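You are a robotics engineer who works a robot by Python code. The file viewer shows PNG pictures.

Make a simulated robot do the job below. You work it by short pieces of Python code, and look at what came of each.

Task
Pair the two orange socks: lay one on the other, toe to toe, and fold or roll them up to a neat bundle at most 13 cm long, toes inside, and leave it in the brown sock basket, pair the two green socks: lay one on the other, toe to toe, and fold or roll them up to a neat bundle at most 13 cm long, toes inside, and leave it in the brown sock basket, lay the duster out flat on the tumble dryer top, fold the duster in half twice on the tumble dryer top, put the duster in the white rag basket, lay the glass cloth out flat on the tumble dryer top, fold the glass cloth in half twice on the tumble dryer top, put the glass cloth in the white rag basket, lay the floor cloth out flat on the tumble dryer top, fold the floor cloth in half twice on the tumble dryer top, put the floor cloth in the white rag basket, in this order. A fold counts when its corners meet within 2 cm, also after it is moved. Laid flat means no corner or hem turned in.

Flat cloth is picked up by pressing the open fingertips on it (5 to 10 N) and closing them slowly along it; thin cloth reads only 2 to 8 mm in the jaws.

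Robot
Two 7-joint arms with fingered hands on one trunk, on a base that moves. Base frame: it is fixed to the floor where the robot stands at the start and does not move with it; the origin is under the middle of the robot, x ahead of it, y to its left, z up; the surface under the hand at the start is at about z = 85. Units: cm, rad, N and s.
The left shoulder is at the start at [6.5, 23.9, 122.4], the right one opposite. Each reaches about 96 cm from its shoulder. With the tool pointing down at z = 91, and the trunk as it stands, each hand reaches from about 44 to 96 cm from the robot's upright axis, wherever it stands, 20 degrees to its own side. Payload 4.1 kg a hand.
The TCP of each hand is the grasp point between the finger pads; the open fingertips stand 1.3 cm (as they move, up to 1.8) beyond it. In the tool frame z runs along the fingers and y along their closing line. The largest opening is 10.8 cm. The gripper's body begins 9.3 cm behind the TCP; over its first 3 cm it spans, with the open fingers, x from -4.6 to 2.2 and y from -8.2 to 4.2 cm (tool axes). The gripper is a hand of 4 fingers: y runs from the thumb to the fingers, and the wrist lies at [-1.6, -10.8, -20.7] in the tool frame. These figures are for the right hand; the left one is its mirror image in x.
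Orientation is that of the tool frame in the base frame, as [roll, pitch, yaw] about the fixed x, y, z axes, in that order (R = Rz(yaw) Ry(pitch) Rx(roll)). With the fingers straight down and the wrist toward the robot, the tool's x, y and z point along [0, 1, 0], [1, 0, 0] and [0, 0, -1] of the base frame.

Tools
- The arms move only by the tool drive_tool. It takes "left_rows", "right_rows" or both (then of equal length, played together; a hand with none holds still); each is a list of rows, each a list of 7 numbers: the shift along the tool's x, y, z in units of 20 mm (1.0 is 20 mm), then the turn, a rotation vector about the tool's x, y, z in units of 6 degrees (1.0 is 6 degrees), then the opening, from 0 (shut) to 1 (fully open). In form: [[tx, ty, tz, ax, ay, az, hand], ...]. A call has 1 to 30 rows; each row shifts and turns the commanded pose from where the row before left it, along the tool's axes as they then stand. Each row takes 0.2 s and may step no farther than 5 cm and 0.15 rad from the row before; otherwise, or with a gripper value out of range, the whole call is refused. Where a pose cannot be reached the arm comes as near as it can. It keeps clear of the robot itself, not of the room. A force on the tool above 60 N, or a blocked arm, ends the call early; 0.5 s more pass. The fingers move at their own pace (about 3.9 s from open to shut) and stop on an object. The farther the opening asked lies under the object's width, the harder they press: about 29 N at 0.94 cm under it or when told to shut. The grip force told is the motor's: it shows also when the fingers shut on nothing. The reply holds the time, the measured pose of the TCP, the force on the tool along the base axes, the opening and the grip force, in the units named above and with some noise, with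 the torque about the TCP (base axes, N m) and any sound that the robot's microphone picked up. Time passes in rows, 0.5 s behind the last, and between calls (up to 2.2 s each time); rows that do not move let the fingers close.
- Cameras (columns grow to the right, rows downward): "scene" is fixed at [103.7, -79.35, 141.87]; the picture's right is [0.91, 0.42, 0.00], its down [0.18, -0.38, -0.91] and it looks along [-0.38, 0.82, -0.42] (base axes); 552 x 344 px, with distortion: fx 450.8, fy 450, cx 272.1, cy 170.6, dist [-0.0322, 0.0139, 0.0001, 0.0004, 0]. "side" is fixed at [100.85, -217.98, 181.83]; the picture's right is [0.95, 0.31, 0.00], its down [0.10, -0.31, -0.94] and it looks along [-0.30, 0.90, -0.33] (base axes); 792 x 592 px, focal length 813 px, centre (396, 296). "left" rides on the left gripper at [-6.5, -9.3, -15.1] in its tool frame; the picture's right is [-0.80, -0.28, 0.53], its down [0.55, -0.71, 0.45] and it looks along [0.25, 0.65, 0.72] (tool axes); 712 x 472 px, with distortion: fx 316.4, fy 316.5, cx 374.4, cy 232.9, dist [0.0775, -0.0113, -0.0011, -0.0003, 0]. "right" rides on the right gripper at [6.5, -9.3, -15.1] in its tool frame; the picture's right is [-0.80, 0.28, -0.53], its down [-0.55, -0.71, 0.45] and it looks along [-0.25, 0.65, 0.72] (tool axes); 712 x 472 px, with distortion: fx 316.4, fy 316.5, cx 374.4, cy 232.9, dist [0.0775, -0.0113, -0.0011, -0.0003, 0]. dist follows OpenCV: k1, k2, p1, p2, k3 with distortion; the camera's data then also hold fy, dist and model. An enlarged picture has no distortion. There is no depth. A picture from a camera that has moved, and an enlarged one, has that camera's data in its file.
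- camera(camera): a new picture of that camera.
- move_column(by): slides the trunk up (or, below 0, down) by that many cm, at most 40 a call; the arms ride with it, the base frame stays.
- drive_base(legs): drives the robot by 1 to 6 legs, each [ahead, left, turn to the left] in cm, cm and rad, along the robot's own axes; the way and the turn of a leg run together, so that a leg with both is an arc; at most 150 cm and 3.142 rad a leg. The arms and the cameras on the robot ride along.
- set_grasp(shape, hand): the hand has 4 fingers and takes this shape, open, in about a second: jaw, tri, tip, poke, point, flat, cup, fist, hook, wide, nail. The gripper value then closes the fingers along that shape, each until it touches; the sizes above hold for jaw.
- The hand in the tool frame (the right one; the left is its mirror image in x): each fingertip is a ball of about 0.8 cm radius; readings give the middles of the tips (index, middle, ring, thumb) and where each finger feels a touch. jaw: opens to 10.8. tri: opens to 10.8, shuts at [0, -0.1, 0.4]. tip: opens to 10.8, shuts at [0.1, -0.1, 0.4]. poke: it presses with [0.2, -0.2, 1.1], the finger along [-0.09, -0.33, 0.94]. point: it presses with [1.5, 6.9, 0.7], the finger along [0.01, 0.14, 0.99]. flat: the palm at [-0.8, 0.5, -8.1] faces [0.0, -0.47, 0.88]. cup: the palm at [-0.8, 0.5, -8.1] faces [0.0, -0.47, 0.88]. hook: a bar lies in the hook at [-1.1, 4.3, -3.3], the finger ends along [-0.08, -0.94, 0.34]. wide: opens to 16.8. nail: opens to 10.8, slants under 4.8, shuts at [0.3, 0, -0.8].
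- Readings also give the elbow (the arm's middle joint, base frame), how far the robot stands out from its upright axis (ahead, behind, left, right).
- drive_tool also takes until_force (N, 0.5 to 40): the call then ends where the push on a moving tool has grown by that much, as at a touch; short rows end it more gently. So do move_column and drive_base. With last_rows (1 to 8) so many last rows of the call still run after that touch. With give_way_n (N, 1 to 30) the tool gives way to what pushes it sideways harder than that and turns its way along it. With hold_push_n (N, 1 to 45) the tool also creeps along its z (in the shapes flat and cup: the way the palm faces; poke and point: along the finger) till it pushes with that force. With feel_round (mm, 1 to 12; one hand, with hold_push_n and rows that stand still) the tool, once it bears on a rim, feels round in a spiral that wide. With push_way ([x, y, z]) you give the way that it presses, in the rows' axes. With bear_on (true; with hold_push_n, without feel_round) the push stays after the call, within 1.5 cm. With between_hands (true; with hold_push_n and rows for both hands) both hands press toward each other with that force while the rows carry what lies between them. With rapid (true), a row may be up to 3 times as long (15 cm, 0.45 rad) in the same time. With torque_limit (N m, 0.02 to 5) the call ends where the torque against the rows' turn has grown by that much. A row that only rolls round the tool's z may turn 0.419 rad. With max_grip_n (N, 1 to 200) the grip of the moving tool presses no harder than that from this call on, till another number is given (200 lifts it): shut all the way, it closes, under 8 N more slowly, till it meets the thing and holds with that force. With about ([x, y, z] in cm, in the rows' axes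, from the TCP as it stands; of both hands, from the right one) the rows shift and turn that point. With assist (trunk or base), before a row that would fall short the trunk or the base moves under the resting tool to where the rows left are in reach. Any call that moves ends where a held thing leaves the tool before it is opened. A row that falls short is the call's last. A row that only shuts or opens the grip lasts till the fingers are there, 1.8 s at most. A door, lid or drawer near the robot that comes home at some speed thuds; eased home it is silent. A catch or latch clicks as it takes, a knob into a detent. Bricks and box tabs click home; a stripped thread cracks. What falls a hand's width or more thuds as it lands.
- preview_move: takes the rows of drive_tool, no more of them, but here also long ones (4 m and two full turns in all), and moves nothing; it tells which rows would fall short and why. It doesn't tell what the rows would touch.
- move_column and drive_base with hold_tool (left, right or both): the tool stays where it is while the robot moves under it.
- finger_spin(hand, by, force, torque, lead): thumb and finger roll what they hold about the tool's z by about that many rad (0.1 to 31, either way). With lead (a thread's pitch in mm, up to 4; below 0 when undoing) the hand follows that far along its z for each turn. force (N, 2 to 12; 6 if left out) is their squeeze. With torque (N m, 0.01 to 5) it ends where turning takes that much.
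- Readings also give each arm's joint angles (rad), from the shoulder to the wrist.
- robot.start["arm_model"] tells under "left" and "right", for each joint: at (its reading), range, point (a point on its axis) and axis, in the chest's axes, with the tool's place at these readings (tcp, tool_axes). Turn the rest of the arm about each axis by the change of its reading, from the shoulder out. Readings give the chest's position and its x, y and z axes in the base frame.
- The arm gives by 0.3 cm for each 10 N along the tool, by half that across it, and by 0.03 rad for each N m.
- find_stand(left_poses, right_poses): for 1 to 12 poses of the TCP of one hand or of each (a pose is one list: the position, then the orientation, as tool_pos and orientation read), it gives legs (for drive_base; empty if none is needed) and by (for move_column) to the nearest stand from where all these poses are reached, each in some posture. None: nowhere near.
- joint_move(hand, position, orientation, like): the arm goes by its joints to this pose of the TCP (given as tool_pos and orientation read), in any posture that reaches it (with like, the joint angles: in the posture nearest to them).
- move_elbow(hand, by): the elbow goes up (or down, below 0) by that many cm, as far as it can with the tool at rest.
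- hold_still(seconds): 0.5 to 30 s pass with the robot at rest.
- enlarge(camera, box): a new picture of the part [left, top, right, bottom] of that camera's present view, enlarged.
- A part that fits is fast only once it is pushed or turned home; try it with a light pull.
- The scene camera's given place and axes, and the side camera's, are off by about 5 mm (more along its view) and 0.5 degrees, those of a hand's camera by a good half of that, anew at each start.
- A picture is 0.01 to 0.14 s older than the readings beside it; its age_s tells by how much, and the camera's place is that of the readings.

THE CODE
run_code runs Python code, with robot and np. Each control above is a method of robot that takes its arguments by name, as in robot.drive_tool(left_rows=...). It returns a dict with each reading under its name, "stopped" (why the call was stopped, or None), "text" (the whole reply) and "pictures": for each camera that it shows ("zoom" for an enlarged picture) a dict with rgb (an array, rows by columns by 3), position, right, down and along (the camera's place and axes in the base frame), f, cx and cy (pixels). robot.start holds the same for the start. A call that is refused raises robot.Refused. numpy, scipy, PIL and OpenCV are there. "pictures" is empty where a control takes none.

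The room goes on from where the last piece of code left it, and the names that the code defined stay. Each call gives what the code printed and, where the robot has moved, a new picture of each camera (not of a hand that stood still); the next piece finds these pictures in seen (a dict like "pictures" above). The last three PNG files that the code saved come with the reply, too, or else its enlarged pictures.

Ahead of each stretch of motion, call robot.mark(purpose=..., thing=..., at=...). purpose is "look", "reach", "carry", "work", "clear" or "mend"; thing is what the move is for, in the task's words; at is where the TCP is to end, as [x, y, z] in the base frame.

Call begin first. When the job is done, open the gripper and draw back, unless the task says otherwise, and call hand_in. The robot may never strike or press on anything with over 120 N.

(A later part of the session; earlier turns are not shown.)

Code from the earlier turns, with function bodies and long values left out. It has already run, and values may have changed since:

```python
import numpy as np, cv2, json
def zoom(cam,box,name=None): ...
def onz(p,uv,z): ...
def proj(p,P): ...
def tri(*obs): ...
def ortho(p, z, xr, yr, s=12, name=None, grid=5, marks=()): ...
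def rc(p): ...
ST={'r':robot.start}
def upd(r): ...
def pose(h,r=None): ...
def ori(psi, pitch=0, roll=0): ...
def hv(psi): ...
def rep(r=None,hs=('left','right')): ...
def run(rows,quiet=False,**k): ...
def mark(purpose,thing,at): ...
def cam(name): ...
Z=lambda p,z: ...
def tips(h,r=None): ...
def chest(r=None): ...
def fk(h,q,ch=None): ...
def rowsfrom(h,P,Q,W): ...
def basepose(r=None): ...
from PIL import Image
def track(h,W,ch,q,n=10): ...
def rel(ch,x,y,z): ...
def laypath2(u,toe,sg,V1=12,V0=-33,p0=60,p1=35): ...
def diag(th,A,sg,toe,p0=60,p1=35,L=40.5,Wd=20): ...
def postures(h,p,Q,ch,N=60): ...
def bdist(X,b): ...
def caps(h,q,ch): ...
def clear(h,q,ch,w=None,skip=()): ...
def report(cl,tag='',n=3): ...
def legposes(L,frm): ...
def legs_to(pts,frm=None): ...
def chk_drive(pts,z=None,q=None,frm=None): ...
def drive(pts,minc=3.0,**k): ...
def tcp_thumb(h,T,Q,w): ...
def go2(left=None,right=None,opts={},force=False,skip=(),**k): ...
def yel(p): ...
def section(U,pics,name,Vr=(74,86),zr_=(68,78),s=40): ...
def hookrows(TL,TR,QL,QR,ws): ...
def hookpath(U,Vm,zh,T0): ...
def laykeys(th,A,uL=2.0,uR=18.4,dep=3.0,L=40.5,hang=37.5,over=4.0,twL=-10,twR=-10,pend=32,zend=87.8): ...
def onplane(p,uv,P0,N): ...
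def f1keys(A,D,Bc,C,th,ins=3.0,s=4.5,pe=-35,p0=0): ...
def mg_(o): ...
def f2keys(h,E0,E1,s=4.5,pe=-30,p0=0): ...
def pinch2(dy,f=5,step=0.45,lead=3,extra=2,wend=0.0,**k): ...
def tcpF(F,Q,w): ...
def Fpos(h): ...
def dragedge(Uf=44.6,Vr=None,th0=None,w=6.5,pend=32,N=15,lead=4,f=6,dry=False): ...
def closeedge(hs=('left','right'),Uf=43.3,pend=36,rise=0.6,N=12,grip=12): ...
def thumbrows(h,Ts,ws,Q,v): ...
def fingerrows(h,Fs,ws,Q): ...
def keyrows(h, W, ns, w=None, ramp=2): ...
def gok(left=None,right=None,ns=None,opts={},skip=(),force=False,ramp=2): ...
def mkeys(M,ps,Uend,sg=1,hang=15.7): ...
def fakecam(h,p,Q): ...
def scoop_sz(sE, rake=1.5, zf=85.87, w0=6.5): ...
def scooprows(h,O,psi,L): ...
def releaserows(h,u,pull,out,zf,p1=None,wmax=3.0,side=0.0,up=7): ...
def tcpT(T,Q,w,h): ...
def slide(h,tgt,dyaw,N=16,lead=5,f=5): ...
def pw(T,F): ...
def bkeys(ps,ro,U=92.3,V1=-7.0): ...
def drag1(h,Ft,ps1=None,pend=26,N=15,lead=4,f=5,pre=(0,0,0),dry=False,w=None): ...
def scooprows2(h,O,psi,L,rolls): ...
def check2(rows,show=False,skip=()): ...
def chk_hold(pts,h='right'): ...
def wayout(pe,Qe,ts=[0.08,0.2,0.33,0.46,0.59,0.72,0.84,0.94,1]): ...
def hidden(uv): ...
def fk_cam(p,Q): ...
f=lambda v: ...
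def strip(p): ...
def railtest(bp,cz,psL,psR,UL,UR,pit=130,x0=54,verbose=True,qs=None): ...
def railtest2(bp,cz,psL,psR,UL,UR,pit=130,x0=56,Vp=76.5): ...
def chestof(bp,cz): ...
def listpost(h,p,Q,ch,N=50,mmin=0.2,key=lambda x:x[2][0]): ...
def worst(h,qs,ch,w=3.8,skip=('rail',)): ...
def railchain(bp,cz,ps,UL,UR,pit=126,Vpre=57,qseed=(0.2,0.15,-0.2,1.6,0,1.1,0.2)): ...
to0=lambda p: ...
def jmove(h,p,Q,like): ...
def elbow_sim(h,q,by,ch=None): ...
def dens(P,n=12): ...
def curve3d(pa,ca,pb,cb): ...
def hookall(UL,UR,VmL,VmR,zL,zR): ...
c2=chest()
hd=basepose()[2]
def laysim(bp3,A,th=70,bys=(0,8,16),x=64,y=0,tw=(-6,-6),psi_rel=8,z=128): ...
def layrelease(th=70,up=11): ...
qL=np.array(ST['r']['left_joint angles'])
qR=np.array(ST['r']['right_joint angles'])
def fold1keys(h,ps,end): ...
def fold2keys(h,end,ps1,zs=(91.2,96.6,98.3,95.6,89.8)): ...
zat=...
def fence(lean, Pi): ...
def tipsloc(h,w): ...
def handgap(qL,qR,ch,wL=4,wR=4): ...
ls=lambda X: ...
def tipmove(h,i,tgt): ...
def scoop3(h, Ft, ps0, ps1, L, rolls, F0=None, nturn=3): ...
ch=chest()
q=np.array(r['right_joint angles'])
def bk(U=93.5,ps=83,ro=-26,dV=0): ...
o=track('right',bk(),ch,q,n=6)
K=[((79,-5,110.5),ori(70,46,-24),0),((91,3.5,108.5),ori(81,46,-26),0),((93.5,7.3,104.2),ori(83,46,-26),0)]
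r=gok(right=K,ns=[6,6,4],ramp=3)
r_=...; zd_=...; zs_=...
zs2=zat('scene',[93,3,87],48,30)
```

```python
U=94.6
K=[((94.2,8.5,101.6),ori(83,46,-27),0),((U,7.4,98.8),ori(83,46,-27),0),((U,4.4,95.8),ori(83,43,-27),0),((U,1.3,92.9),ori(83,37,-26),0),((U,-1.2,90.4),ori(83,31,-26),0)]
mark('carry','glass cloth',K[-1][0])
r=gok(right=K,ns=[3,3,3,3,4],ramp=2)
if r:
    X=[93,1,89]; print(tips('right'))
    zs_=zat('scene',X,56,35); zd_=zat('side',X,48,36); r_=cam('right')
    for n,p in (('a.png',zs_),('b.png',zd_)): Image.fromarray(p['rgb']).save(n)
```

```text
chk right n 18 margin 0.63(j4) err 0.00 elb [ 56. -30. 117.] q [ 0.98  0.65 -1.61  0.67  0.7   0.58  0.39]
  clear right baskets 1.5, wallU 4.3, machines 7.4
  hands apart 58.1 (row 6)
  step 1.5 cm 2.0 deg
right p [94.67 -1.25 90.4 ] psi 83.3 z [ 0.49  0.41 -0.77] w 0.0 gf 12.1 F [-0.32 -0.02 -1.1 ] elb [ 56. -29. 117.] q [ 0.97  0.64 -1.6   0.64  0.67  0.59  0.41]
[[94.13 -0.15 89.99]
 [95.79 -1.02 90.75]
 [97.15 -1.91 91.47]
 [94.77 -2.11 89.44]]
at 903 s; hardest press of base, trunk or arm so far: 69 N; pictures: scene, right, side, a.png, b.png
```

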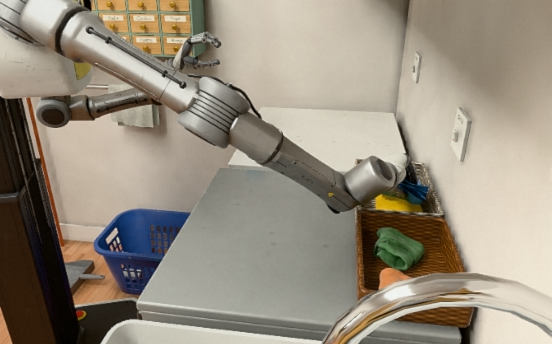

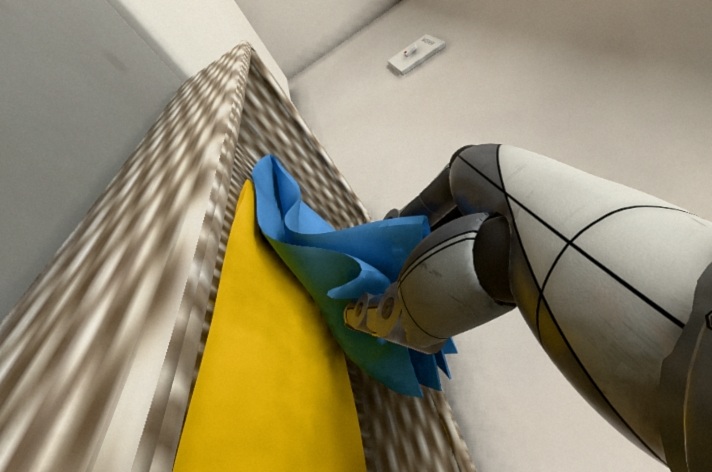

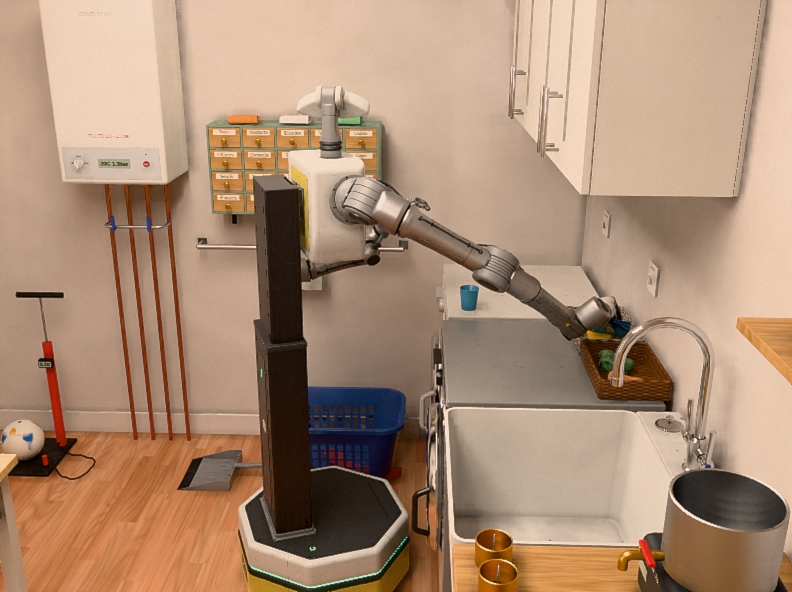

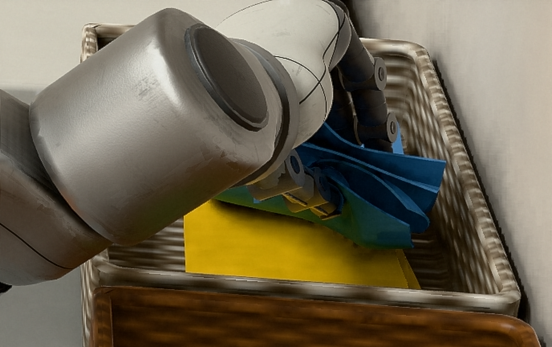

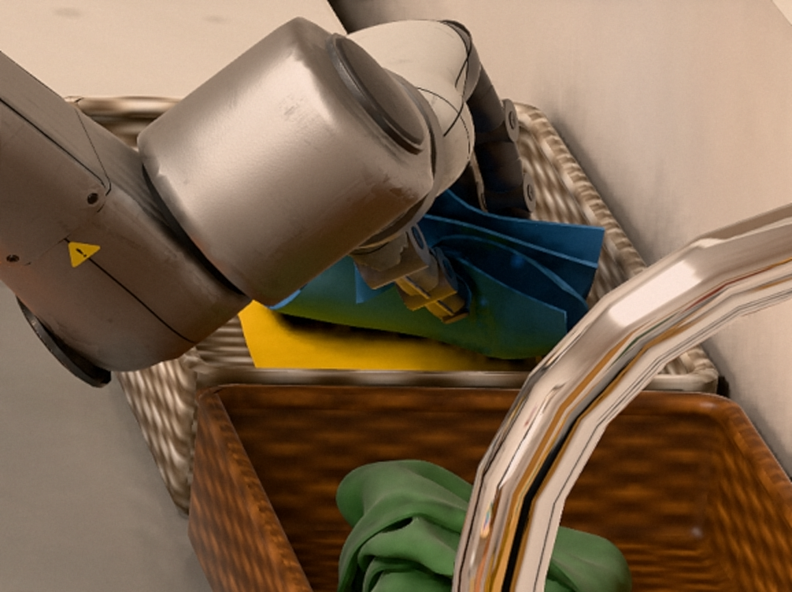

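```python
for z in (87,88,89): print(z,onz(r_,(253,175),z),onz(r_,(270,157),z),'duster',onz(r_,(247,180),z))
print('ear',tri((r_,(329,295)),(zd_,(357,302))),'L1',tri((r_,(421,396)),(zs_,(412,246))),'L4',tri((r_,(457,351)),(zs_,(446,161))))
def sweeprows(h,psi,ro,S,n_side=0):
    # S: (finger shift along psi, finger z, pitch, w, roll); the thumb follows from it
    F0=Fpos(h); u=hv(psi); P=[];Qs=[];out=[]
    for s,z,pi,w,r0 in S:
        q=ori(psi,pi,r0); p=tcpF(Z(F0+u*s,z),q,w); P.append(p); Qs.append(q); t=tipsloc(h,w)@q.T+p; out.append(np.r_[t[3],t[0]])
    return rowsfrom(h,P,Qs,[x[3] for x in S]),np.array(out),P,Qs
print(Fpos('right'))
S=[(0,90.55,31,1.3,-26),(0,90.65,30,1.85,-26),(0,90.65,29,2.4,-25),(0,90.65,27.5,2.95,-24),(0,90.65,26,3.5,-23),(0,90.65,24,4.05,-22),(0,90.65,22,4.6,-21),(-0.3,90.65,20.5,5.15,-20),(-0.8,90.65,19,5.7,-20),(-1.5,90.7,18,5.7,-20),(-1.9,91.0,17,5.7,-20)]
rows,o,P,Qs=sweeprows('right',86,-26,S); print(o.round(1)); check2(rows)
```

```text
87 [88.21  7.75 87.  ] [89.86 13.72 87.  ] duster [87.77  6.35 87.  ]
88 [87.24  5.06 88.  ] [88.68 10.27 88.  ] duster [86.86  3.84 88.  ]
89 [86.27  2.38 89.  ] [87.5   6.81 89.  ] duster [85.95  1.34 89.  ]
ear (array([90.53, -3.37, 90.21]), [0.37, 0.37]) L1 (array([98.9 , -5.77, 89.71]), [0.53, 0.53]) L4 (array([100.31,  -3.6 ,  92.89]), [0.1, 0.1])
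[94.96 -0.59 90.37]
[[94.8 -3.2 89.2 94.2 -0.3 90.2]
 [94.8 -3.7 89.1 94.2 -0.3 90.3]
 [94.8 -4.2 88.9 94.2 -0.3 90.3]
 [94.8 -4.7 88.7 94.2 -0.3 90.3]
 [94.8 -5.3 88.6 94.2 -0.3 90.3]
 [94.8 -5.9 88.6 94.2 -0.4 90.3]
 [94.8 -6.5 88.5 94.2 -0.4 90.4]
 [94.8 -7.3 88.5 94.1 -0.7 90.4]
 [94.7 -8.4 88.5 94.1 -1.2 90.4]
 [94.7 -9.1 88.7 94.1 -1.9 90.4]
 [94.7 -9.6 89.1 94.  -2.3 90.7]]
 chk right n 11 margin 0.28(j4) err 0.00 elb [ 57. -29. 120.] q [ 1.09  0.67 -1.95  0.53  0.51  0.71  0.77]
  clear right baskets 1.0, wallU 4.0, machines 7.2
  hands apart 56.6 (row 7)
at 903 s; hardest press of base, trunk or arm so far: 69 N; pictures: none, as the robot has not moved
```

```python
def sweeprows(h,S,du=(0,0)):
    F0=Fpos(h); P=[];Qs=[];out=[]
    for s,z,pi,w,r0,psi in S:
        q=ori(psi,pi,r0); p=tcpF(Z(F0+hv(psi)*s+Z(du,0),z),q,w); P.append(p); Qs.append(q); t=tipsloc(h,w)@q.T+p; out.append(np.r_[t[3],t[0]])
    return rowsfrom(h,P,Qs,[x[3] for x in S]),np.array(out),P,Qs
S=[(0,90.45,31,0,-26,80.5),(0,90.5,31,0,-26,78),(0,90.55,31,1.3,-26,78),(0,90.65,30,1.85,-26,78),(0,90.65,29,2.4,-26,78),(0,90.65,27.5,2.95,-26,78),(0,90.65,26,3.5,-25,78),(0,90.65,24,4.05,-24,78),(0,90.65,22,4.6,-24,78),(-0.3,90.65,20.5,5.15,-24,79),(-0.8,90.65,19,5.7,-24,80),(-1.5,90.7,18,5.7,-24,80),(-1.8,90.8,17.5,5.7,-24,80)]
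rows,o,P,Qs=sweeprows('right',S,du=(0.1,0)); print(o.round(1)); ok=check2(rows); t=robot.preview_move(**rows)['text']; print(t[:200])
mark('clear','glass cloth',P[-1])
if 'every row' in t:
    r=run(rows); print(tips('right'))
    X=[95,-2,88]
    zs_=zat('scene',X,56,35); zd_=zat('side',X,48,36); r_=cam('right')
    for n,p in (('a.png',zs_),('b.png',zd_)): Image.fromarray(p['rgb']).save(n)
```

```text
[[94.8 -2.  89.7 94.3 -0.2 90.1]
 [94.7 -2.  89.8 94.3 -0.2 90.2]
 [94.5 -3.1 89.2 94.3 -0.2 90.2]
 [94.5 -3.6 89.1 94.3 -0.2 90.3]
 [94.4 -4.1 88.9 94.3 -0.2 90.3]
 [94.3 -4.7 88.7 94.3 -0.2 90.3]
 [94.2 -5.2 88.6 94.3 -0.2 90.3]
 [94.2 -5.8 88.6 94.3 -0.2 90.3]
 [94.1 -6.4 88.6 94.3 -0.3 90.3]
 [94.  -7.3 88.5 94.3 -0.6 90.3]
 [94.  -8.3 88.5 94.2 -1.1 90.3]
 [93.9 -9.1 88.7 94.  -1.8 90.4]
 [93.8 -9.4 88.9 94.  -2.1 90.5]]
 chk right n 13 margin 0.70(j4) err 0.00 elb [ 57. -34. 122.] q [ 1.05  0.8  -1.73  0.91  0.61  0.34  0.49]
  clear right baskets 1.7, wallU 4.1, machines 7.2
  hands apart 59.8 (row 0)
every row is in reach
right fingertips at the last pose, as now bent (base frame): [[91.2, 20.5, 89.5], [93.0, 20.2, 90.3], [94.6, 19.8, 91.2], [92.2, 18.6, 89.4]]
right p [93.92 -5.82 90.11] psi 79.9 z [ 0.45  0.19 -0.87] w 5.36 gf 0.0 F [ 1.11  0.62 -2.2 ] elb [ 57. -34. 122.] q [ 1.06  0.81 -1.73  0.93  0.65  0.32  0.45]
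[[93.89 -2.09 90.51]
 [95.53 -2.62 91.17]
 [96.87 -3.26 92.24]
 [93.83 -9.24 88.92]]
at 906 s; hardest press of base, trunk or arm so far: 69 N; pictures: scene, right, side, a.png, b.png
```

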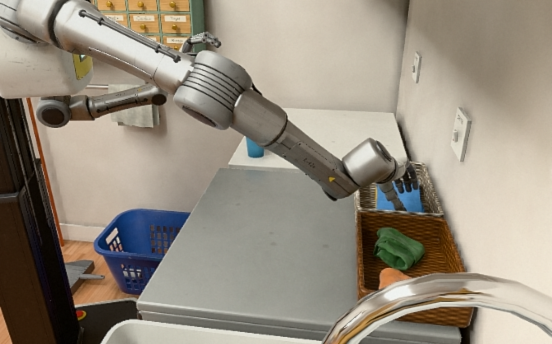

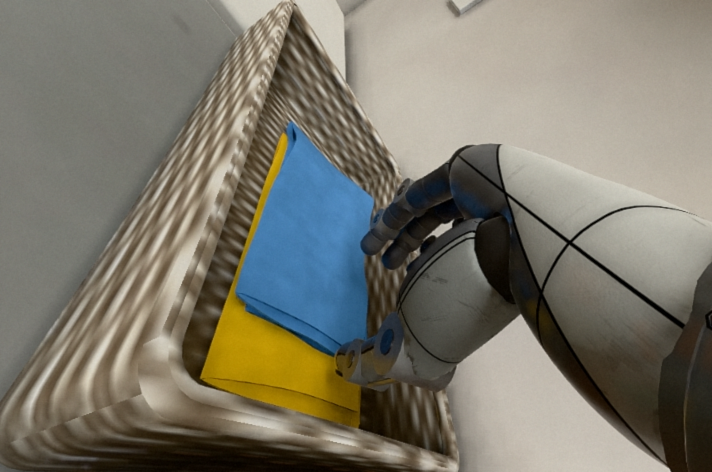

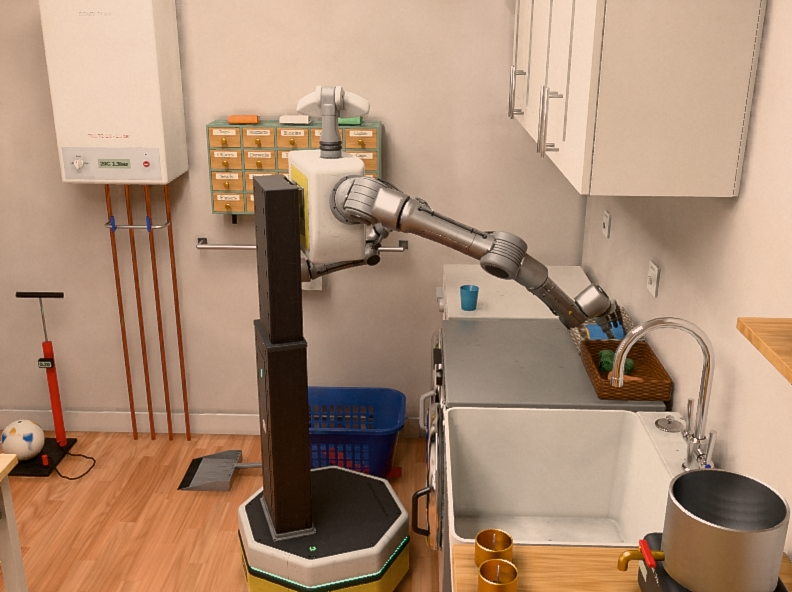

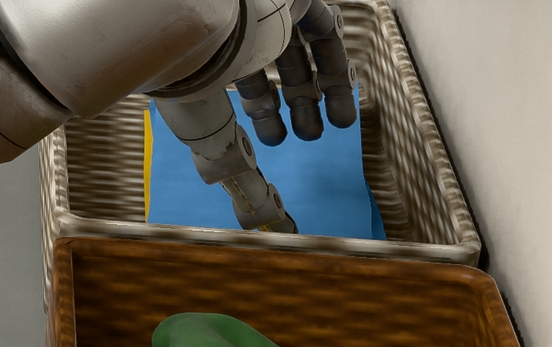

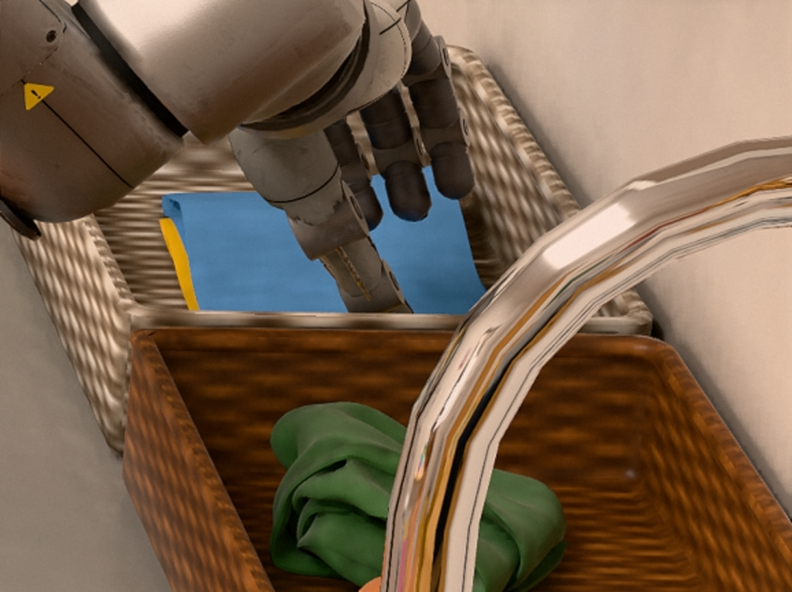

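```python
rv0=r_; zr0=rc(zoom('right',[190,260,380,440])); Image.fromarray(zr0['rgb']).save('a.png')
def camat(h,p,Q):
    c=dict(cam(h)); p0,Q0=pose(h); R=Q@Q0.T
    c['position']=np.array(p)+R@(np.array(c['position'])-p0)
    for k in ('right','down','along'): c[k]=R@np.array(c[k])
    return c
for pe,Qe in (((86,-14,99.5),ori(45,14,-20)),((88,-14,99),ori(35,10,-20)),((89,-10,99),ori(18,10,-20)),((90,-14,98.5),ori(25,5,-15))):
    c=camat('right',pe,Qe); print(pe,c['position'].round(0),proj(c,[[100,-6,86.8],[89,-5,86.8],[99,9,88]]).round(0).tolist())
    o=track('right',[((92.5,-6.5,96),ori(72,16,-24)),(pe,Qe)],chest(),np.array(ST['r']['right_joint angles']),n=6); print('   ',np.round(mg_(o),2),worst('right',[x[0] for x in o],chest()),o[-1][0])
```

```text
(86, -14, 99.5) [ 70. -14. 109.] [[317.0, 249.0], [235.0, 240.0], [282.0, 133.0]]
    [0.   0.79 4.  ] [('baskets', 4.6), ('wallU', 4.7)] [ 0.71  1.1  -1.05  1.72  0.29 -0.7   0.81]
(88, -14, 99) [ 72. -11. 109.] [[303.0, 223.0], [208.0, 228.0], [250.0, 88.0]]
    [0.   0.87 4.  ] [('baskets', 4.6), ('wallU', 4.7)] [ 0.8   1.03 -1.1   1.65  0.35 -0.89  0.87]
(89, -10, 99) [ 75.  -3. 109.] [[290.0, 235.0], [198.0, 288.0], [193.0, 87.0]]
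    [0.   0.79 6.  ] [('baskets', 4.6), ('wallU', 4.7)] [ 0.83  0.8  -1.01  1.51  0.25 -1.22  0.99]
(90, -14, 98.5) [ 76.  -9. 111.] [[295.0, 209.0], [186.0, 238.0], [210.0, 60.0]]
    [0.   0.88 3.  ] [('baskets', 4.6), ('wallU', 4.7)] [ 0.92  0.98 -1.17  1.52  0.53 -0.96  0.93]
at 906 s; hardest press of base, trunk or arm so far: 69 N; pictures: a.png
```

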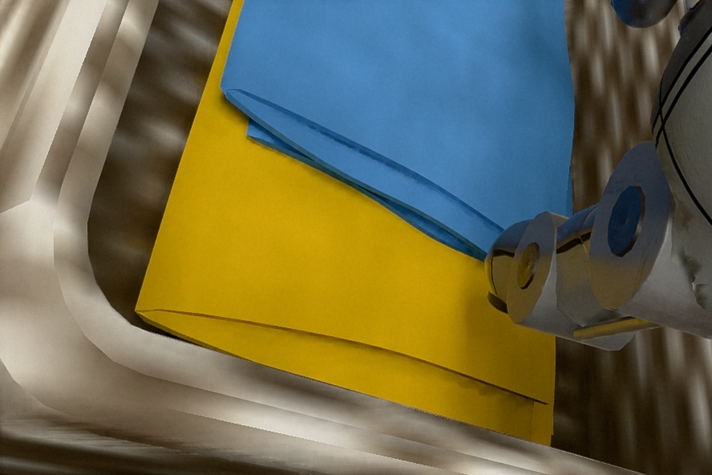

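```python
p0,Q0=pose('right')
K=[((93.6,-6.0,93),ori(78,17,-24),5.2),((92,-8,97.2),ori(62,14,-23),4.6),((89.5,-12,99),ori(30,8,-18),3.8)]
mark('clear','glass cloth',K[-1][0])
r=gok(right=K,ns=[2,4,6])
if r:
    rv1=cam('right'); z1_=zat('right',[99.5,-7.5,86.8],48,32); Image.fromarray(z1_['rgb']).save('a.png')
    Image.fromarray(ortho(rv1,86.9,(82,104),(-15,15),28,grid=2)).save('b.png')
    zs_=zat('scene',[95,0,88],48,30); Image.fromarray(zs_['rgb']).save('c.png')
```

```text
chk right n 14 margin 0.84(j3) err 0.00 elb [ 55. -42. 122.] q [ 0.88  0.97 -1.14  1.57  0.42 -0.95  0.91]
  clear right baskets 4.1, wallU 4.4, machines 10.6
  hands apart 57.4 (row 13)
  step 1.4 cm 5.3 deg
right p [ 89.4  -12.03  99.  ] psi 30.0 z [ 0.27 -0.2  -0.94] w 3.95 gf 0.0 F [ 0.95 -0.68 -1.9 ] elb [ 55. -42. 122.] q [ 0.9   0.98 -1.17  1.58  0.42 -0.94  0.93]
at 909 s; hardest press of base, trunk or arm so far: 69 N; pictures: scene, right, side, a.png, b.png, c.png
```

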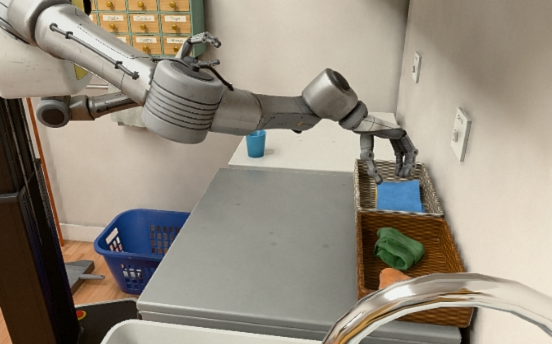

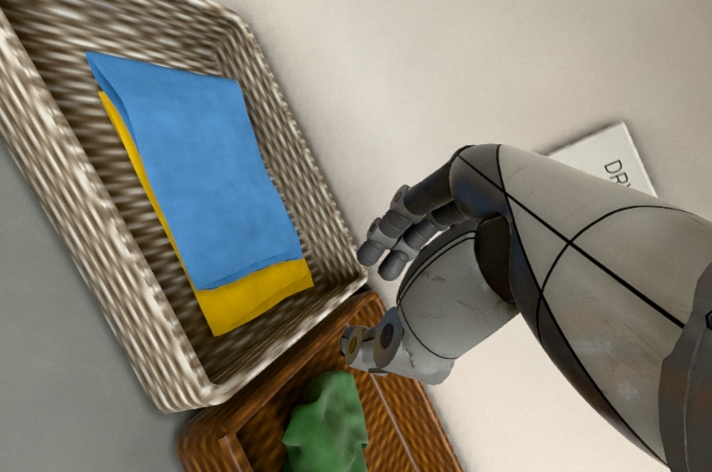

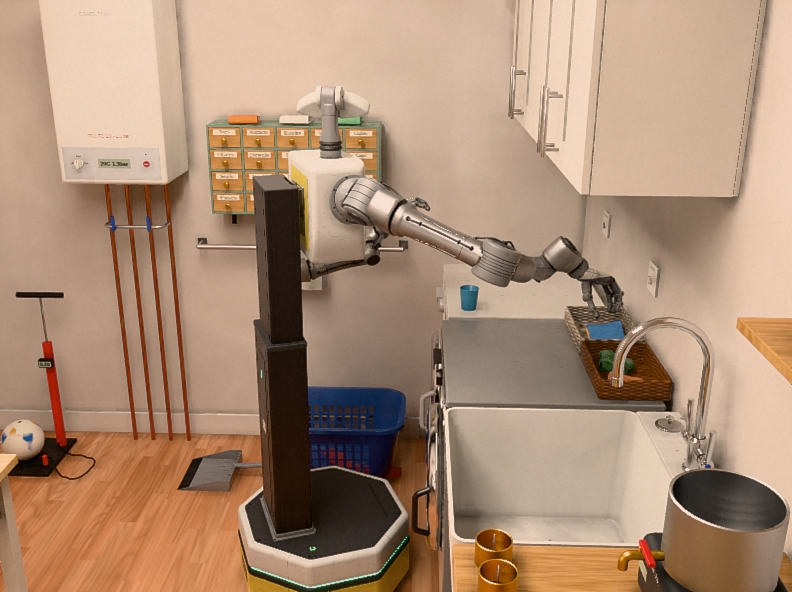

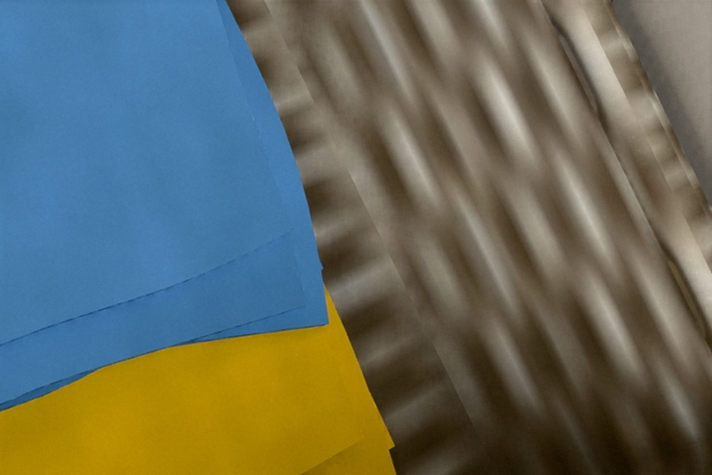

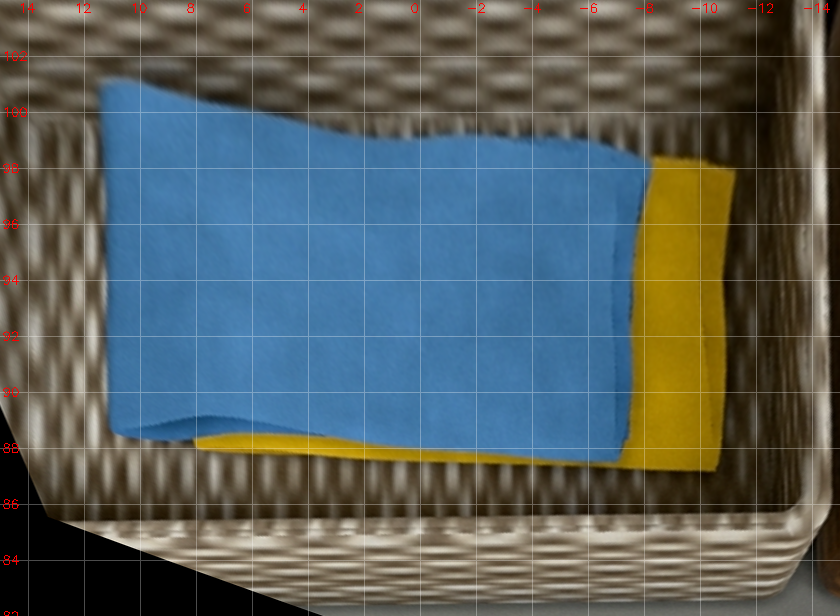

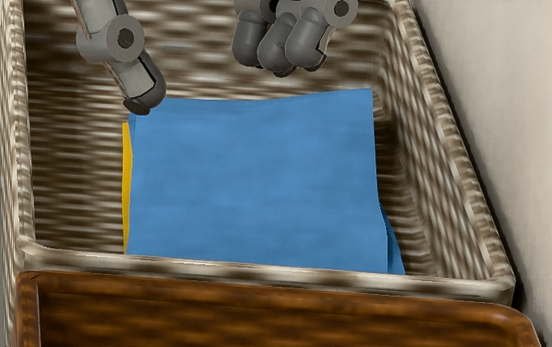

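```python
z2_=zat('right',[98.3,-7.6,86.8],24,16)
im=z2_['rgb'].astype(float); g=im[:,:,2]; g=cv2.GaussianBlur(g,(0,0),1.2); lo,hi=np.percentile(g[im[:,:,2]>im[:,:,0]+30],[0.5,99.5]); Image.fromarray(np.clip((g-lo)/(hi-lo)*255,0,255).astype(np.uint8)).save('a.png')
Image.fromarray(z2_['rgb']).save('b.png')
for nm,uv,zs in (('L4',(290,232),(86.9,87.3,87.8)),('L3',(303,305),(86.7,87.0)),('L2',(329,324),(86.3,86.6)),('L1',(322,265),(86.1,86.4))):
    print(nm,[onz(z1_,uv,z).round(2).tolist() for z in zs])
print(z1_['position'])
print('scene hems at the rim line',[onz(zs_,uv,z).round(1).tolist() for uv,z in (((388,272),87.3),((404,274),86.5))])
```

```text
L4 [[98.29, -7.01, 86.9], [97.87, -7.03, 87.3], [97.36, -7.06, 87.8]]
L3 [[98.1, -7.99, 86.7], [97.8, -8.0, 87.0]]
L2 [[98.8, -8.39, 86.3], [98.49, -8.39, 86.6]]
L1 [[99.4, -7.59, 86.1], [99.09, -7.6, 86.4]]
[ 74.45  -8.13 109.98]
scene hems at the rim line [[99.0, -6.7, 87.3], [100.0, -5.3, 86.5]]
at 909 s; hardest press of base, trunk or arm so far: 69 N; pictures: a.png, b.png
```

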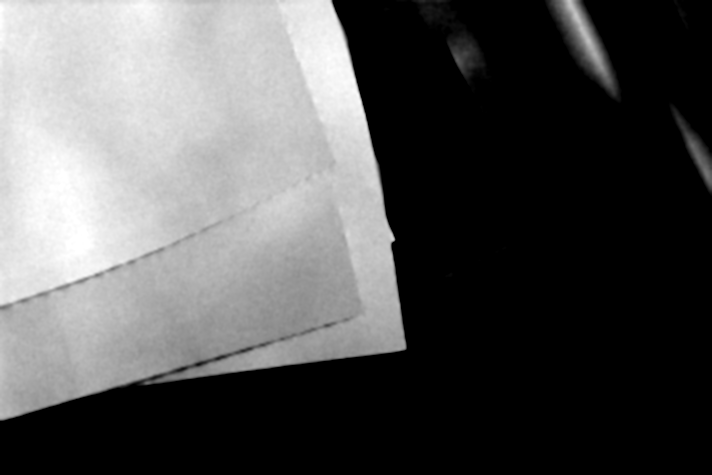

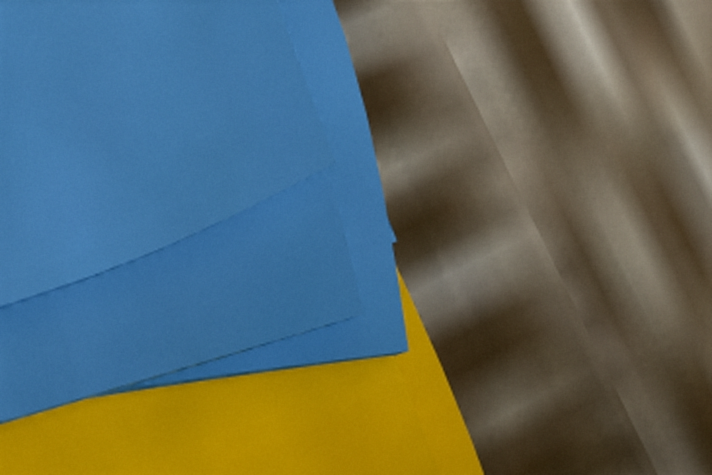

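```python
gs=zat('scene',[-16,80,82],45,30); gd=zat('side',[-16,80,82],48,36)
Image.fromarray(gs['rgb']).save('a.png'); Image.fromarray(gd['rgb']).save('b.png')
print(ST['r']['stands out'],ST['r']['trunk travel left (down, up)'])
```

```text
[84.0, 29.0, 46.0, 58.0] [-83.8, 10.2]
at 909 s; hardest press of base, trunk or arm so far: 69 N; pictures: a.png, b.png
```

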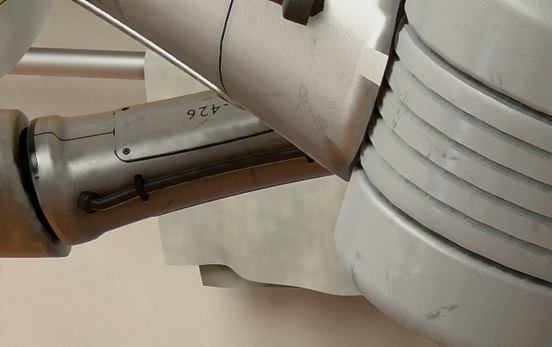

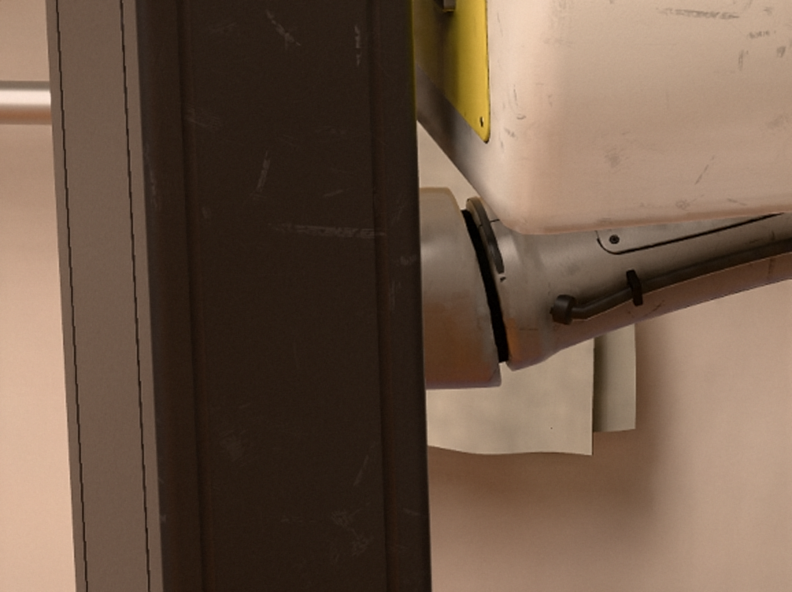

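```python
print('qL',qL,'qR',qR,'hd',hd,'c2',c2[0],np.degrees(np.arctan2(c2[1][1,0],c2[1][0,0])))
for h,q in (('left',qL),('right',qR)):
    P,A,t,R=fk(h,q,c2); print(h,c2[1].T@(t-c2[0]),'elb',c2[1].T@(P[3]-c2[0]),'psi',np.degrees(np.arctan2(-R[1,1],-R[0,1])),R[:,2])
ch=chest(); hd0=basepose()[2]; print(ch[0],hd0)
qLn=np.array(ST['r']['left_joint angles']); qRn=np.array(ST['r']['right_joint angles'])
def prepose(ch,hd_,h,ahead=52,dz=-12,lat=7.7,pitch=126):
    s=1 if h=='left' else -1
    return rel(ch,ahead,s*lat,ch[0][2]+dz),ori(hd_,pitch,-17*s)
# left
o=track('left',[prepose(ch,hd0,'left')],ch,qLn,n=12); print('left pre',np.round(mg_(o),2),o[-1][0],o[-1][1][3].round(0),worst('left',[x[0] for x in o],ch)); qLp=o[-1][0]
# right, several ways
for nm,W in (('direct',[((80,-21,104),ori(58,14,-14)),((68,-18,112),ori(45,55,0))]),('b',[((80,-21,104),ori(58,14,-14)),((72,-22,108),ori(50,30,-10))]),('c',[((82,-21,104),ori(58,14,-14)),((72,-20,110),ori(55,60,-10)),((63,-8,117),ori(45,95,0))])):
    o=track('right',W,ch,qRn,n=10); print(nm,np.round(mg_(o),2),o[-1][0],o[-1][1][3].round(0),worst('right',[x[0] for x in o],ch))
    for by in (0,-10,-18):
        q2=elbow_sim('right',o[-1][0],by,ch)[-1] if by else o[-1][0]
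        o2=track('right',[prepose(ch,hd0,'right')],ch,q2,n=16); print('    by',by,np.round(mg_(o2),2),o2[-1][0],o2[-1][1][3].round(0),worst('right',[x[0] for x in o2],ch),'gap %.1f'%handgap(qLp,o2[-1][0],ch))
```

```text
qL [ 1.29 -0.12 -1.64  1.65  0.07 -1.98  2.23] qR [-0.11  1.39 -0.27  2.09  0.98 -0.11  0.51] hd 66.84862671932547 c2 [-24.04 -33.02 126.74] 66.82655891981129
left [ 50.63 -25.83 -25.55] elb [ 40.98   8.27 -12.91] psi -97.85872619506597 [ 0.36  0.46 -0.81]
right [ 56.52 -40.49 -25.44] elb [  7.33 -61.73  -8.  ] psi -97.84809535644686 [-0.22  0.54 -0.81]
[  4.9   -7.34 133.1 ] 21.241186226911935
left pre [0.   0.26 2.  ] [ 0.   -0.15 -0.27  1.76 -0.34  1.03  0.05] [ 8. 12. 95.] [('cup', 4.7), ('machines', 9.4)]
direct [0.   0.33 4.  ] [-0.21  0.9  -0.15  2.18 -0.12 -0.1   0.94] [ 27. -56. 109.] [('wallU', 7.9), ('baskets', 13.8)]
    by 0 [0.   0.22 2.  ] [-0.   -0.18 -0.25  1.75 -0.38  1.04  0.07] [ 20. -19.  96.] [('machines', 8.9), ('panel', 10.8)] gap 6.8
    by -10 [0.   0.11 4.  ] [ 0.23  0.46 -0.84  1.96  0.58  1.06 -0.81] [ 36. -37.  99.] [('sink', 6.8), ('machines', 7.3)] gap 6.8
    by -18 [0. 0. 2.] [-0.02 -0.4   0.24  1.97  2.39 -1.16 -2.44] [ 17. -13.  97.] [('machines', 9.0), ('panel', 10.8)] gap 6.8
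b [0.   0.38 4.  ] [-0.01  1.39 -0.44  2.14  0.03 -0.32  1.08] [ 36. -61. 125.] [('wallU', 7.9), ('baskets', 13.8)]
    by 0 [0.   0.16 2.  ] [-0.01 -0.24 -0.19  1.73 -0.46  1.07  0.14] [ 19. -17.  96.] [('machines', 9.0), ('panel', 11.1)] gap 6.8
    by -10 [0.   0.21 4.  ] [ 0.04  0.09 -0.49  1.84  0.02  0.96 -0.28] [ 25. -27.  95.] [('machines', 8.4), ('panel', 9.8)] gap 6.8
    by -18 [0.   0.15 4.  ] [ 0.12  0.29 -0.67  1.91  0.34  0.98 -0.58] [ 30. -33.  96.] [('panel', 8.0), ('machines', 8.2)] gap 6.8
c [0.   0.44 4.  ] [-0.14  0.22 -0.18  2.06 -0.11  0.45  0.4 ] [ 20. -36.  96.] [('wallU', 7.7), ('machines', 11.1)]
    by 0 [0.   0.31 2.  ] [ 0.01 -0.09 -0.33  1.78 -0.25  1.   -0.04] [ 21. -22.  95.] [('machines', 8.7), ('panel', 10.4)] gap 6.8
    by -10 [0.   0.03 2.  ] [ 0.   -0.37 -0.05  1.7  -0.63  1.16  0.28] [ 18. -13.  98.] [('machines', 9.0), ('panel', 11.8)] gap 6.8
    by -18 [0.   0.03 2.  ] [ 0.   -0.37 -0.05  1.7  -0.63  1.16  0.28] [ 18. -13.  98.] [('machines', 9.0), ('panel', 11.8)] gap 6.8
at 909 s; hardest press of base, trunk or arm so far: 69 N; pictures: none, as the robot has not moved
```

```python
pe,Qe=np.array([86,-21.5,102.5]),ori(58,12,-16)
c=camat('right',pe,Qe); print(c['position'].round(0),proj(c,[[98.5,-7.5,86.8]]).round(0))
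mark('clear','glass cloth',pe)
r=go2(right=[(pe,Qe,3.8)])
if r:
    z3_=zat('right',[98.3,-7.8,86.8],27,18); Image.fromarray(z3_['rgb']).save('b.png')
    im=z3_['rgb'].astype(float); g=cv2.GaussianBlur(im[:,:,2],(0,0),1.2); lo,hi=np.percentile(g[im[:,:,2]>im[:,:,0]+30],[0.5,99.5]); Image.fromarray(np.clip((g-lo)/(hi-lo)*255,0,255).astype(np.uint8)).save('a.png')
```

```text
[ 71. -26. 113.] [[313. 238.]]
 chk right n 6 margin 0.77(j4) err 0.00 elb [ 50. -53. 132.] q [ 0.9   1.39 -1.32  1.74  0.8  -0.28  0.44]
  clear right wallU 7.3, cupboard 12.2, baskets 13.6
  hands apart 58.2 (row 0)
right p [ 86.08 -21.48 102.57] psi 57.7 z [ 0.34  0.02 -0.94] w 3.99 gf 0.0 F [ 1.3   0.57 -5.1 ] elb [ 49. -52. 132.] q [ 0.9   1.38 -1.31  1.74  0.81 -0.29  0.42]
at 912 s; hardest press of base, trunk or arm so far: 69 N; pictures: scene, right, side, b.png, a.png
```

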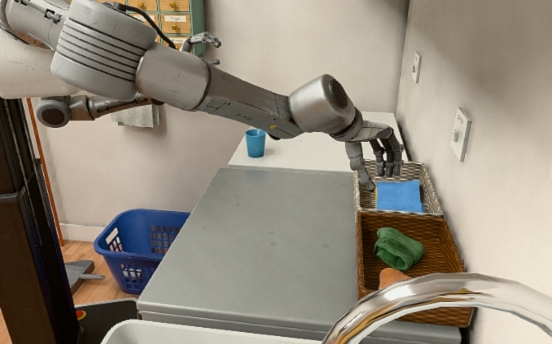

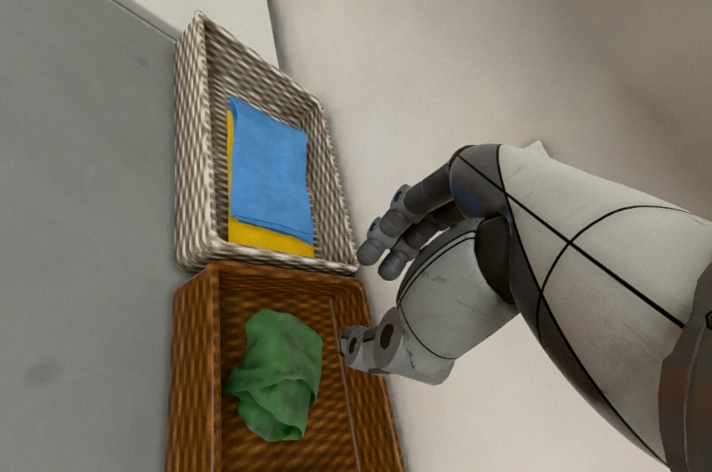

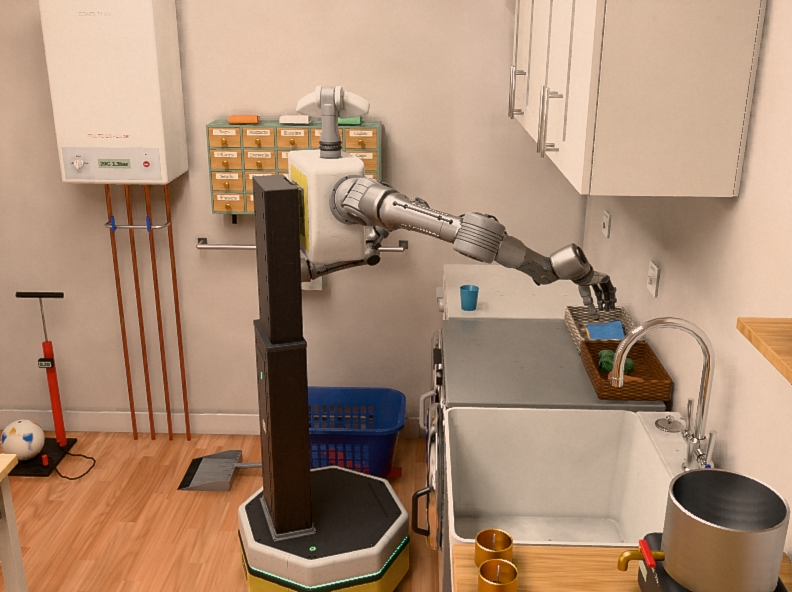

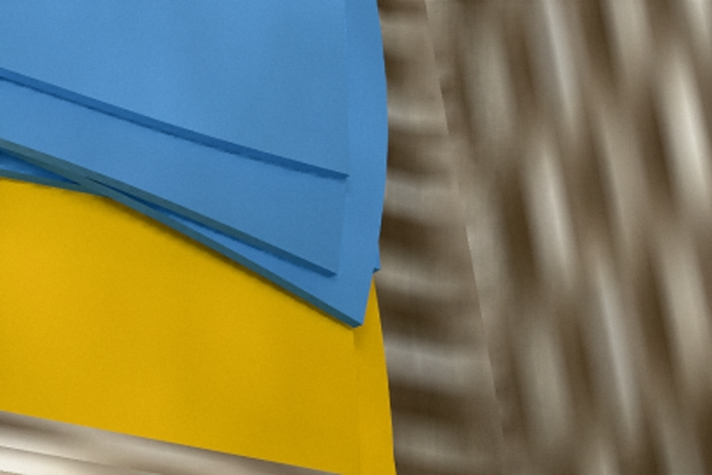

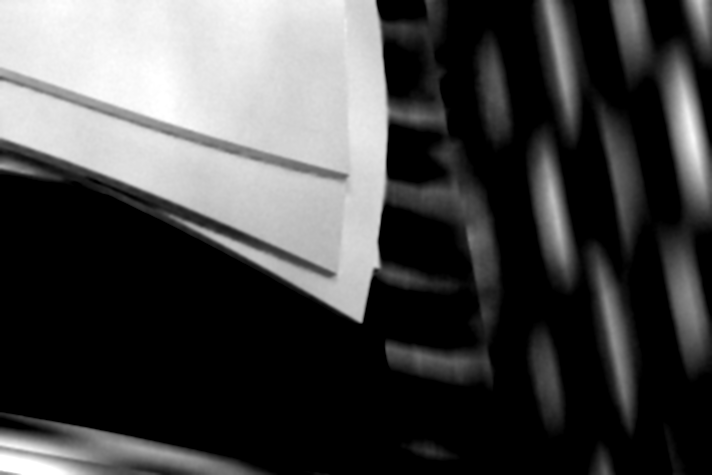

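```python
Cs={}
for nm,a,b in (('L4',(333,166),(348,174)),('L3',(361,314),(336,273)),('L2',(407,350),(363,322)),('L1',(396,240),(379,267))):
    Cs[nm],e=tri((z2_,a),(z3_,b)); print(nm,Cs[nm].round(2),e)
import itertools
print({a+b:round(float(np.linalg.norm(Cs[a]-Cs[b])),2) for a,b in itertools.combinations(Cs,2)})
```

```text
L4 [98.26 -7.01 86.87] [0.06, 0.06]
L3 [98.17 -8.01 86.59] [0.06, 0.06]
L2 [98.62 -8.37 86.4 ] [0.05, 0.05]
L1 [99.04 -7.64 86.34] [0.06, 0.06]
{'L4L3': 1.04, 'L4L2': 1.48, 'L4L1': 1.13, 'L3L2': 0.61, 'L3L1': 0.98, 'L2L1': 0.85}
at 912 s; hardest press of base, trunk or arm so far: 69 N; pictures: none, as the robot has not moved
```

```python
ch=chest(); hd0=basepose()[2]; qLn=np.array(ST['r']['left_joint angles']); qRn=np.array(ST['r']['right_joint angles'])
PL=prepose(ch,hd0,'left',dz=-9,lat=8.5); PR=prepose(ch,hd0,'right',dz=-9,lat=8.5)
for W in ([((76,-19,108),ori(56,50,-12)),((65,-9,117),ori(45,92,0))],[((78,-17,107),ori(50,55,-12)),((66,-8,116),ori(38,95,0))],[((76,-19,108),ori(60,55,-16)),((65,-9,117),ori(50,95,-5))]):
    o=track('right',W+[PR],ch,qRn,n=10); print(np.round(mg_(o),2),[x[0].round(1).tolist() for x in o[9::10]],o[-1][1][3].round(0),worst('right',[x[0] for x in o],ch))
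    qq=np.array([x[0] for x in o]); print('  max dq',np.abs(np.diff(qq,axis=0)).max(0).round(2))
oL=track('left',[PL],ch,qLn,n=12); print(np.round(mg_(oL),2),oL[-1][0],worst('left',[x[0] for x in oL],ch))
q={'left':oL[-1][0],'right':o[-1][0]}
chk_drive([(-11,-4,50),(-16.3,5,90)],q=q)
for z in (133,110,90,87):
    c_=chestof((-16.3,5,90),z); print(z,worst('left',[q['left']],c_),worst('right',[q['right']],c_))
c_=chestof((-16.3,5,90),87)
for h,U,s in (('left',-23.7,-1),('right',-8.8,1)):
    o2=track(h,[((U,70,67.5),ori(90,126,17*s)),((U,80,75),ori(90,126,17*s))],c_,q[h],n=8); print(h,np.round(mg_(o2),2),o2[-1][0],o2[-1][1][3].round(0),worst(h,[x[0] for x in o2],c_))
```

```text
[0.   0.34 2.  ] [[-0.0, 1.0, -0.3, 1.9, 0.1, -0.0, 0.7], [-0.1, 0.3, -0.2, 2.1, -0.0, 0.4, 0.4], [0.0, -0.1, -0.3, 1.9, -0.2, 0.9, -0.0]] [ 22. -23.  95.] [('machines', 10.2), ('sink', 10.2)]
  max dq [0.13 0.08 0.14 0.03 0.12 0.06 0.08]
[0.   0.28 2.  ] [[0.0, 0.8, -0.2, 1.9, -0.0, -0.1, 0.7], [-0.1, 0.1, -0.1, 2.0, -0.2, 0.5, 0.4], [0.0, -0.1, -0.3, 1.8, -0.3, 0.9, 0.0]] [ 21. -21.  95.] [('sink', 9.1), ('machines', 9.9)]
  max dq [0.15 0.09 0.16 0.02 0.15 0.06 0.09]
[0.   0.37 2.  ] [[-0.0, 0.9, -0.2, 1.9, 0.1, 0.1, 0.6], [-0.1, 0.3, -0.2, 2.0, 0.0, 0.4, 0.3], [0.0, -0.0, -0.4, 1.9, -0.2, 0.9, -0.1]] [ 23. -24.  95.] [('sink', 9.9), ('machines', 10.0)]
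  max dq [0.15 0.07 0.16 0.03 0.13 0.05 0.08]
[0.   0.26 2.  ] [ 0.02 -0.14 -0.26  1.84 -0.34  0.95  0.08] [('cup', 7.0), ('machines', 12.4)]
  clear left cup 7.8, cabinet 8.3, machines 12.7
  clear right cabinet 8.3, machines 10.3, cup 11.0
  base U max 3.8 V max 5.0
133 [('cabinet', 8.3), ('brackets', 20.6)] [('cabinet', 8.3), ('brackets', 20.6)]
110 [('cabinet', 9.5), ('brackets', 15.8)] [('cabinet', 9.5), ('brackets', 15.8)]
90 [('laundry', 20.7), ('cabinet', 22.6)] [('laundry', 20.5), ('hwash', 20.8)]
87 [('laundry', 17.7), ('cabinet', 25.3)] [('laundry', 17.6), ('hwash', 20.8)]
left [0.   0.26 2.  ] [ 0.63 -0.06 -0.11  0.95 -0.09  1.27 -0.06] [-35.  37.  58.] [('laundry', 7.4), ('wallL', 8.4)]
right [0.   0.37 2.  ] [ 0.63  0.   -0.24  0.98  0.06  1.25 -0.14] [ 4. 37. 58.] [('laundry', 7.4), ('wallL', 8.4)]
at 912 s; hardest press of base, trunk or arm so far: 69 N; pictures: none, as the robot has not moved
```

```python
mark('reach','floor cloth',PR[0])
r=go2(left=[(PL[0],PL[1],3.8)],right=[((76,-19,108),ori(60,55,-16),3.8),((65,-9,117),ori(50,95,-5),3.8),(PR[0],PR[1],3.8)])
```

```text
chk left n 18 margin 0.26(j2) err 0.00 elb [ 8. 13. 95.] q [ 0.01 -0.14 -0.27  1.85 -0.35  0.94  0.08]
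  clear left cup 7.3, machines 12.7, panel 14.7
 chk right n 18 margin 0.35(j2) err 0.00 elb [ 22. -23.  95.] q [ 0.02 -0.05 -0.35  1.87 -0.22  0.9  -0.05]
  clear right sink 10.2, machines 10.2, panel 11.5
  hands apart 8.4 (row 17)
left p [ 50.    19.76 124.09] psi -158.6 z [0.83 0.01 0.56] w 3.86 gf 0.0 F [-1.37 -3.04  0.6 ] elb [ 6. 23. 95.] q [ 0.07  0.16 -0.52  1.96  0.12  0.86 -0.35]
right p [ 56.19   3.69 123.92] psi -159.1 z [0.61 0.56 0.56] w 3.99 gf 0.0 F [ 0.51 -0.04 -3.8 ] elb [ 25. -28.  95.] q [ 0.05  0.11 -0.47  1.93  0.02  0.87 -0.27]
at 916 s; hardest press of base, trunk or arm so far: 69 N; pictures: scene, right, left, side
```

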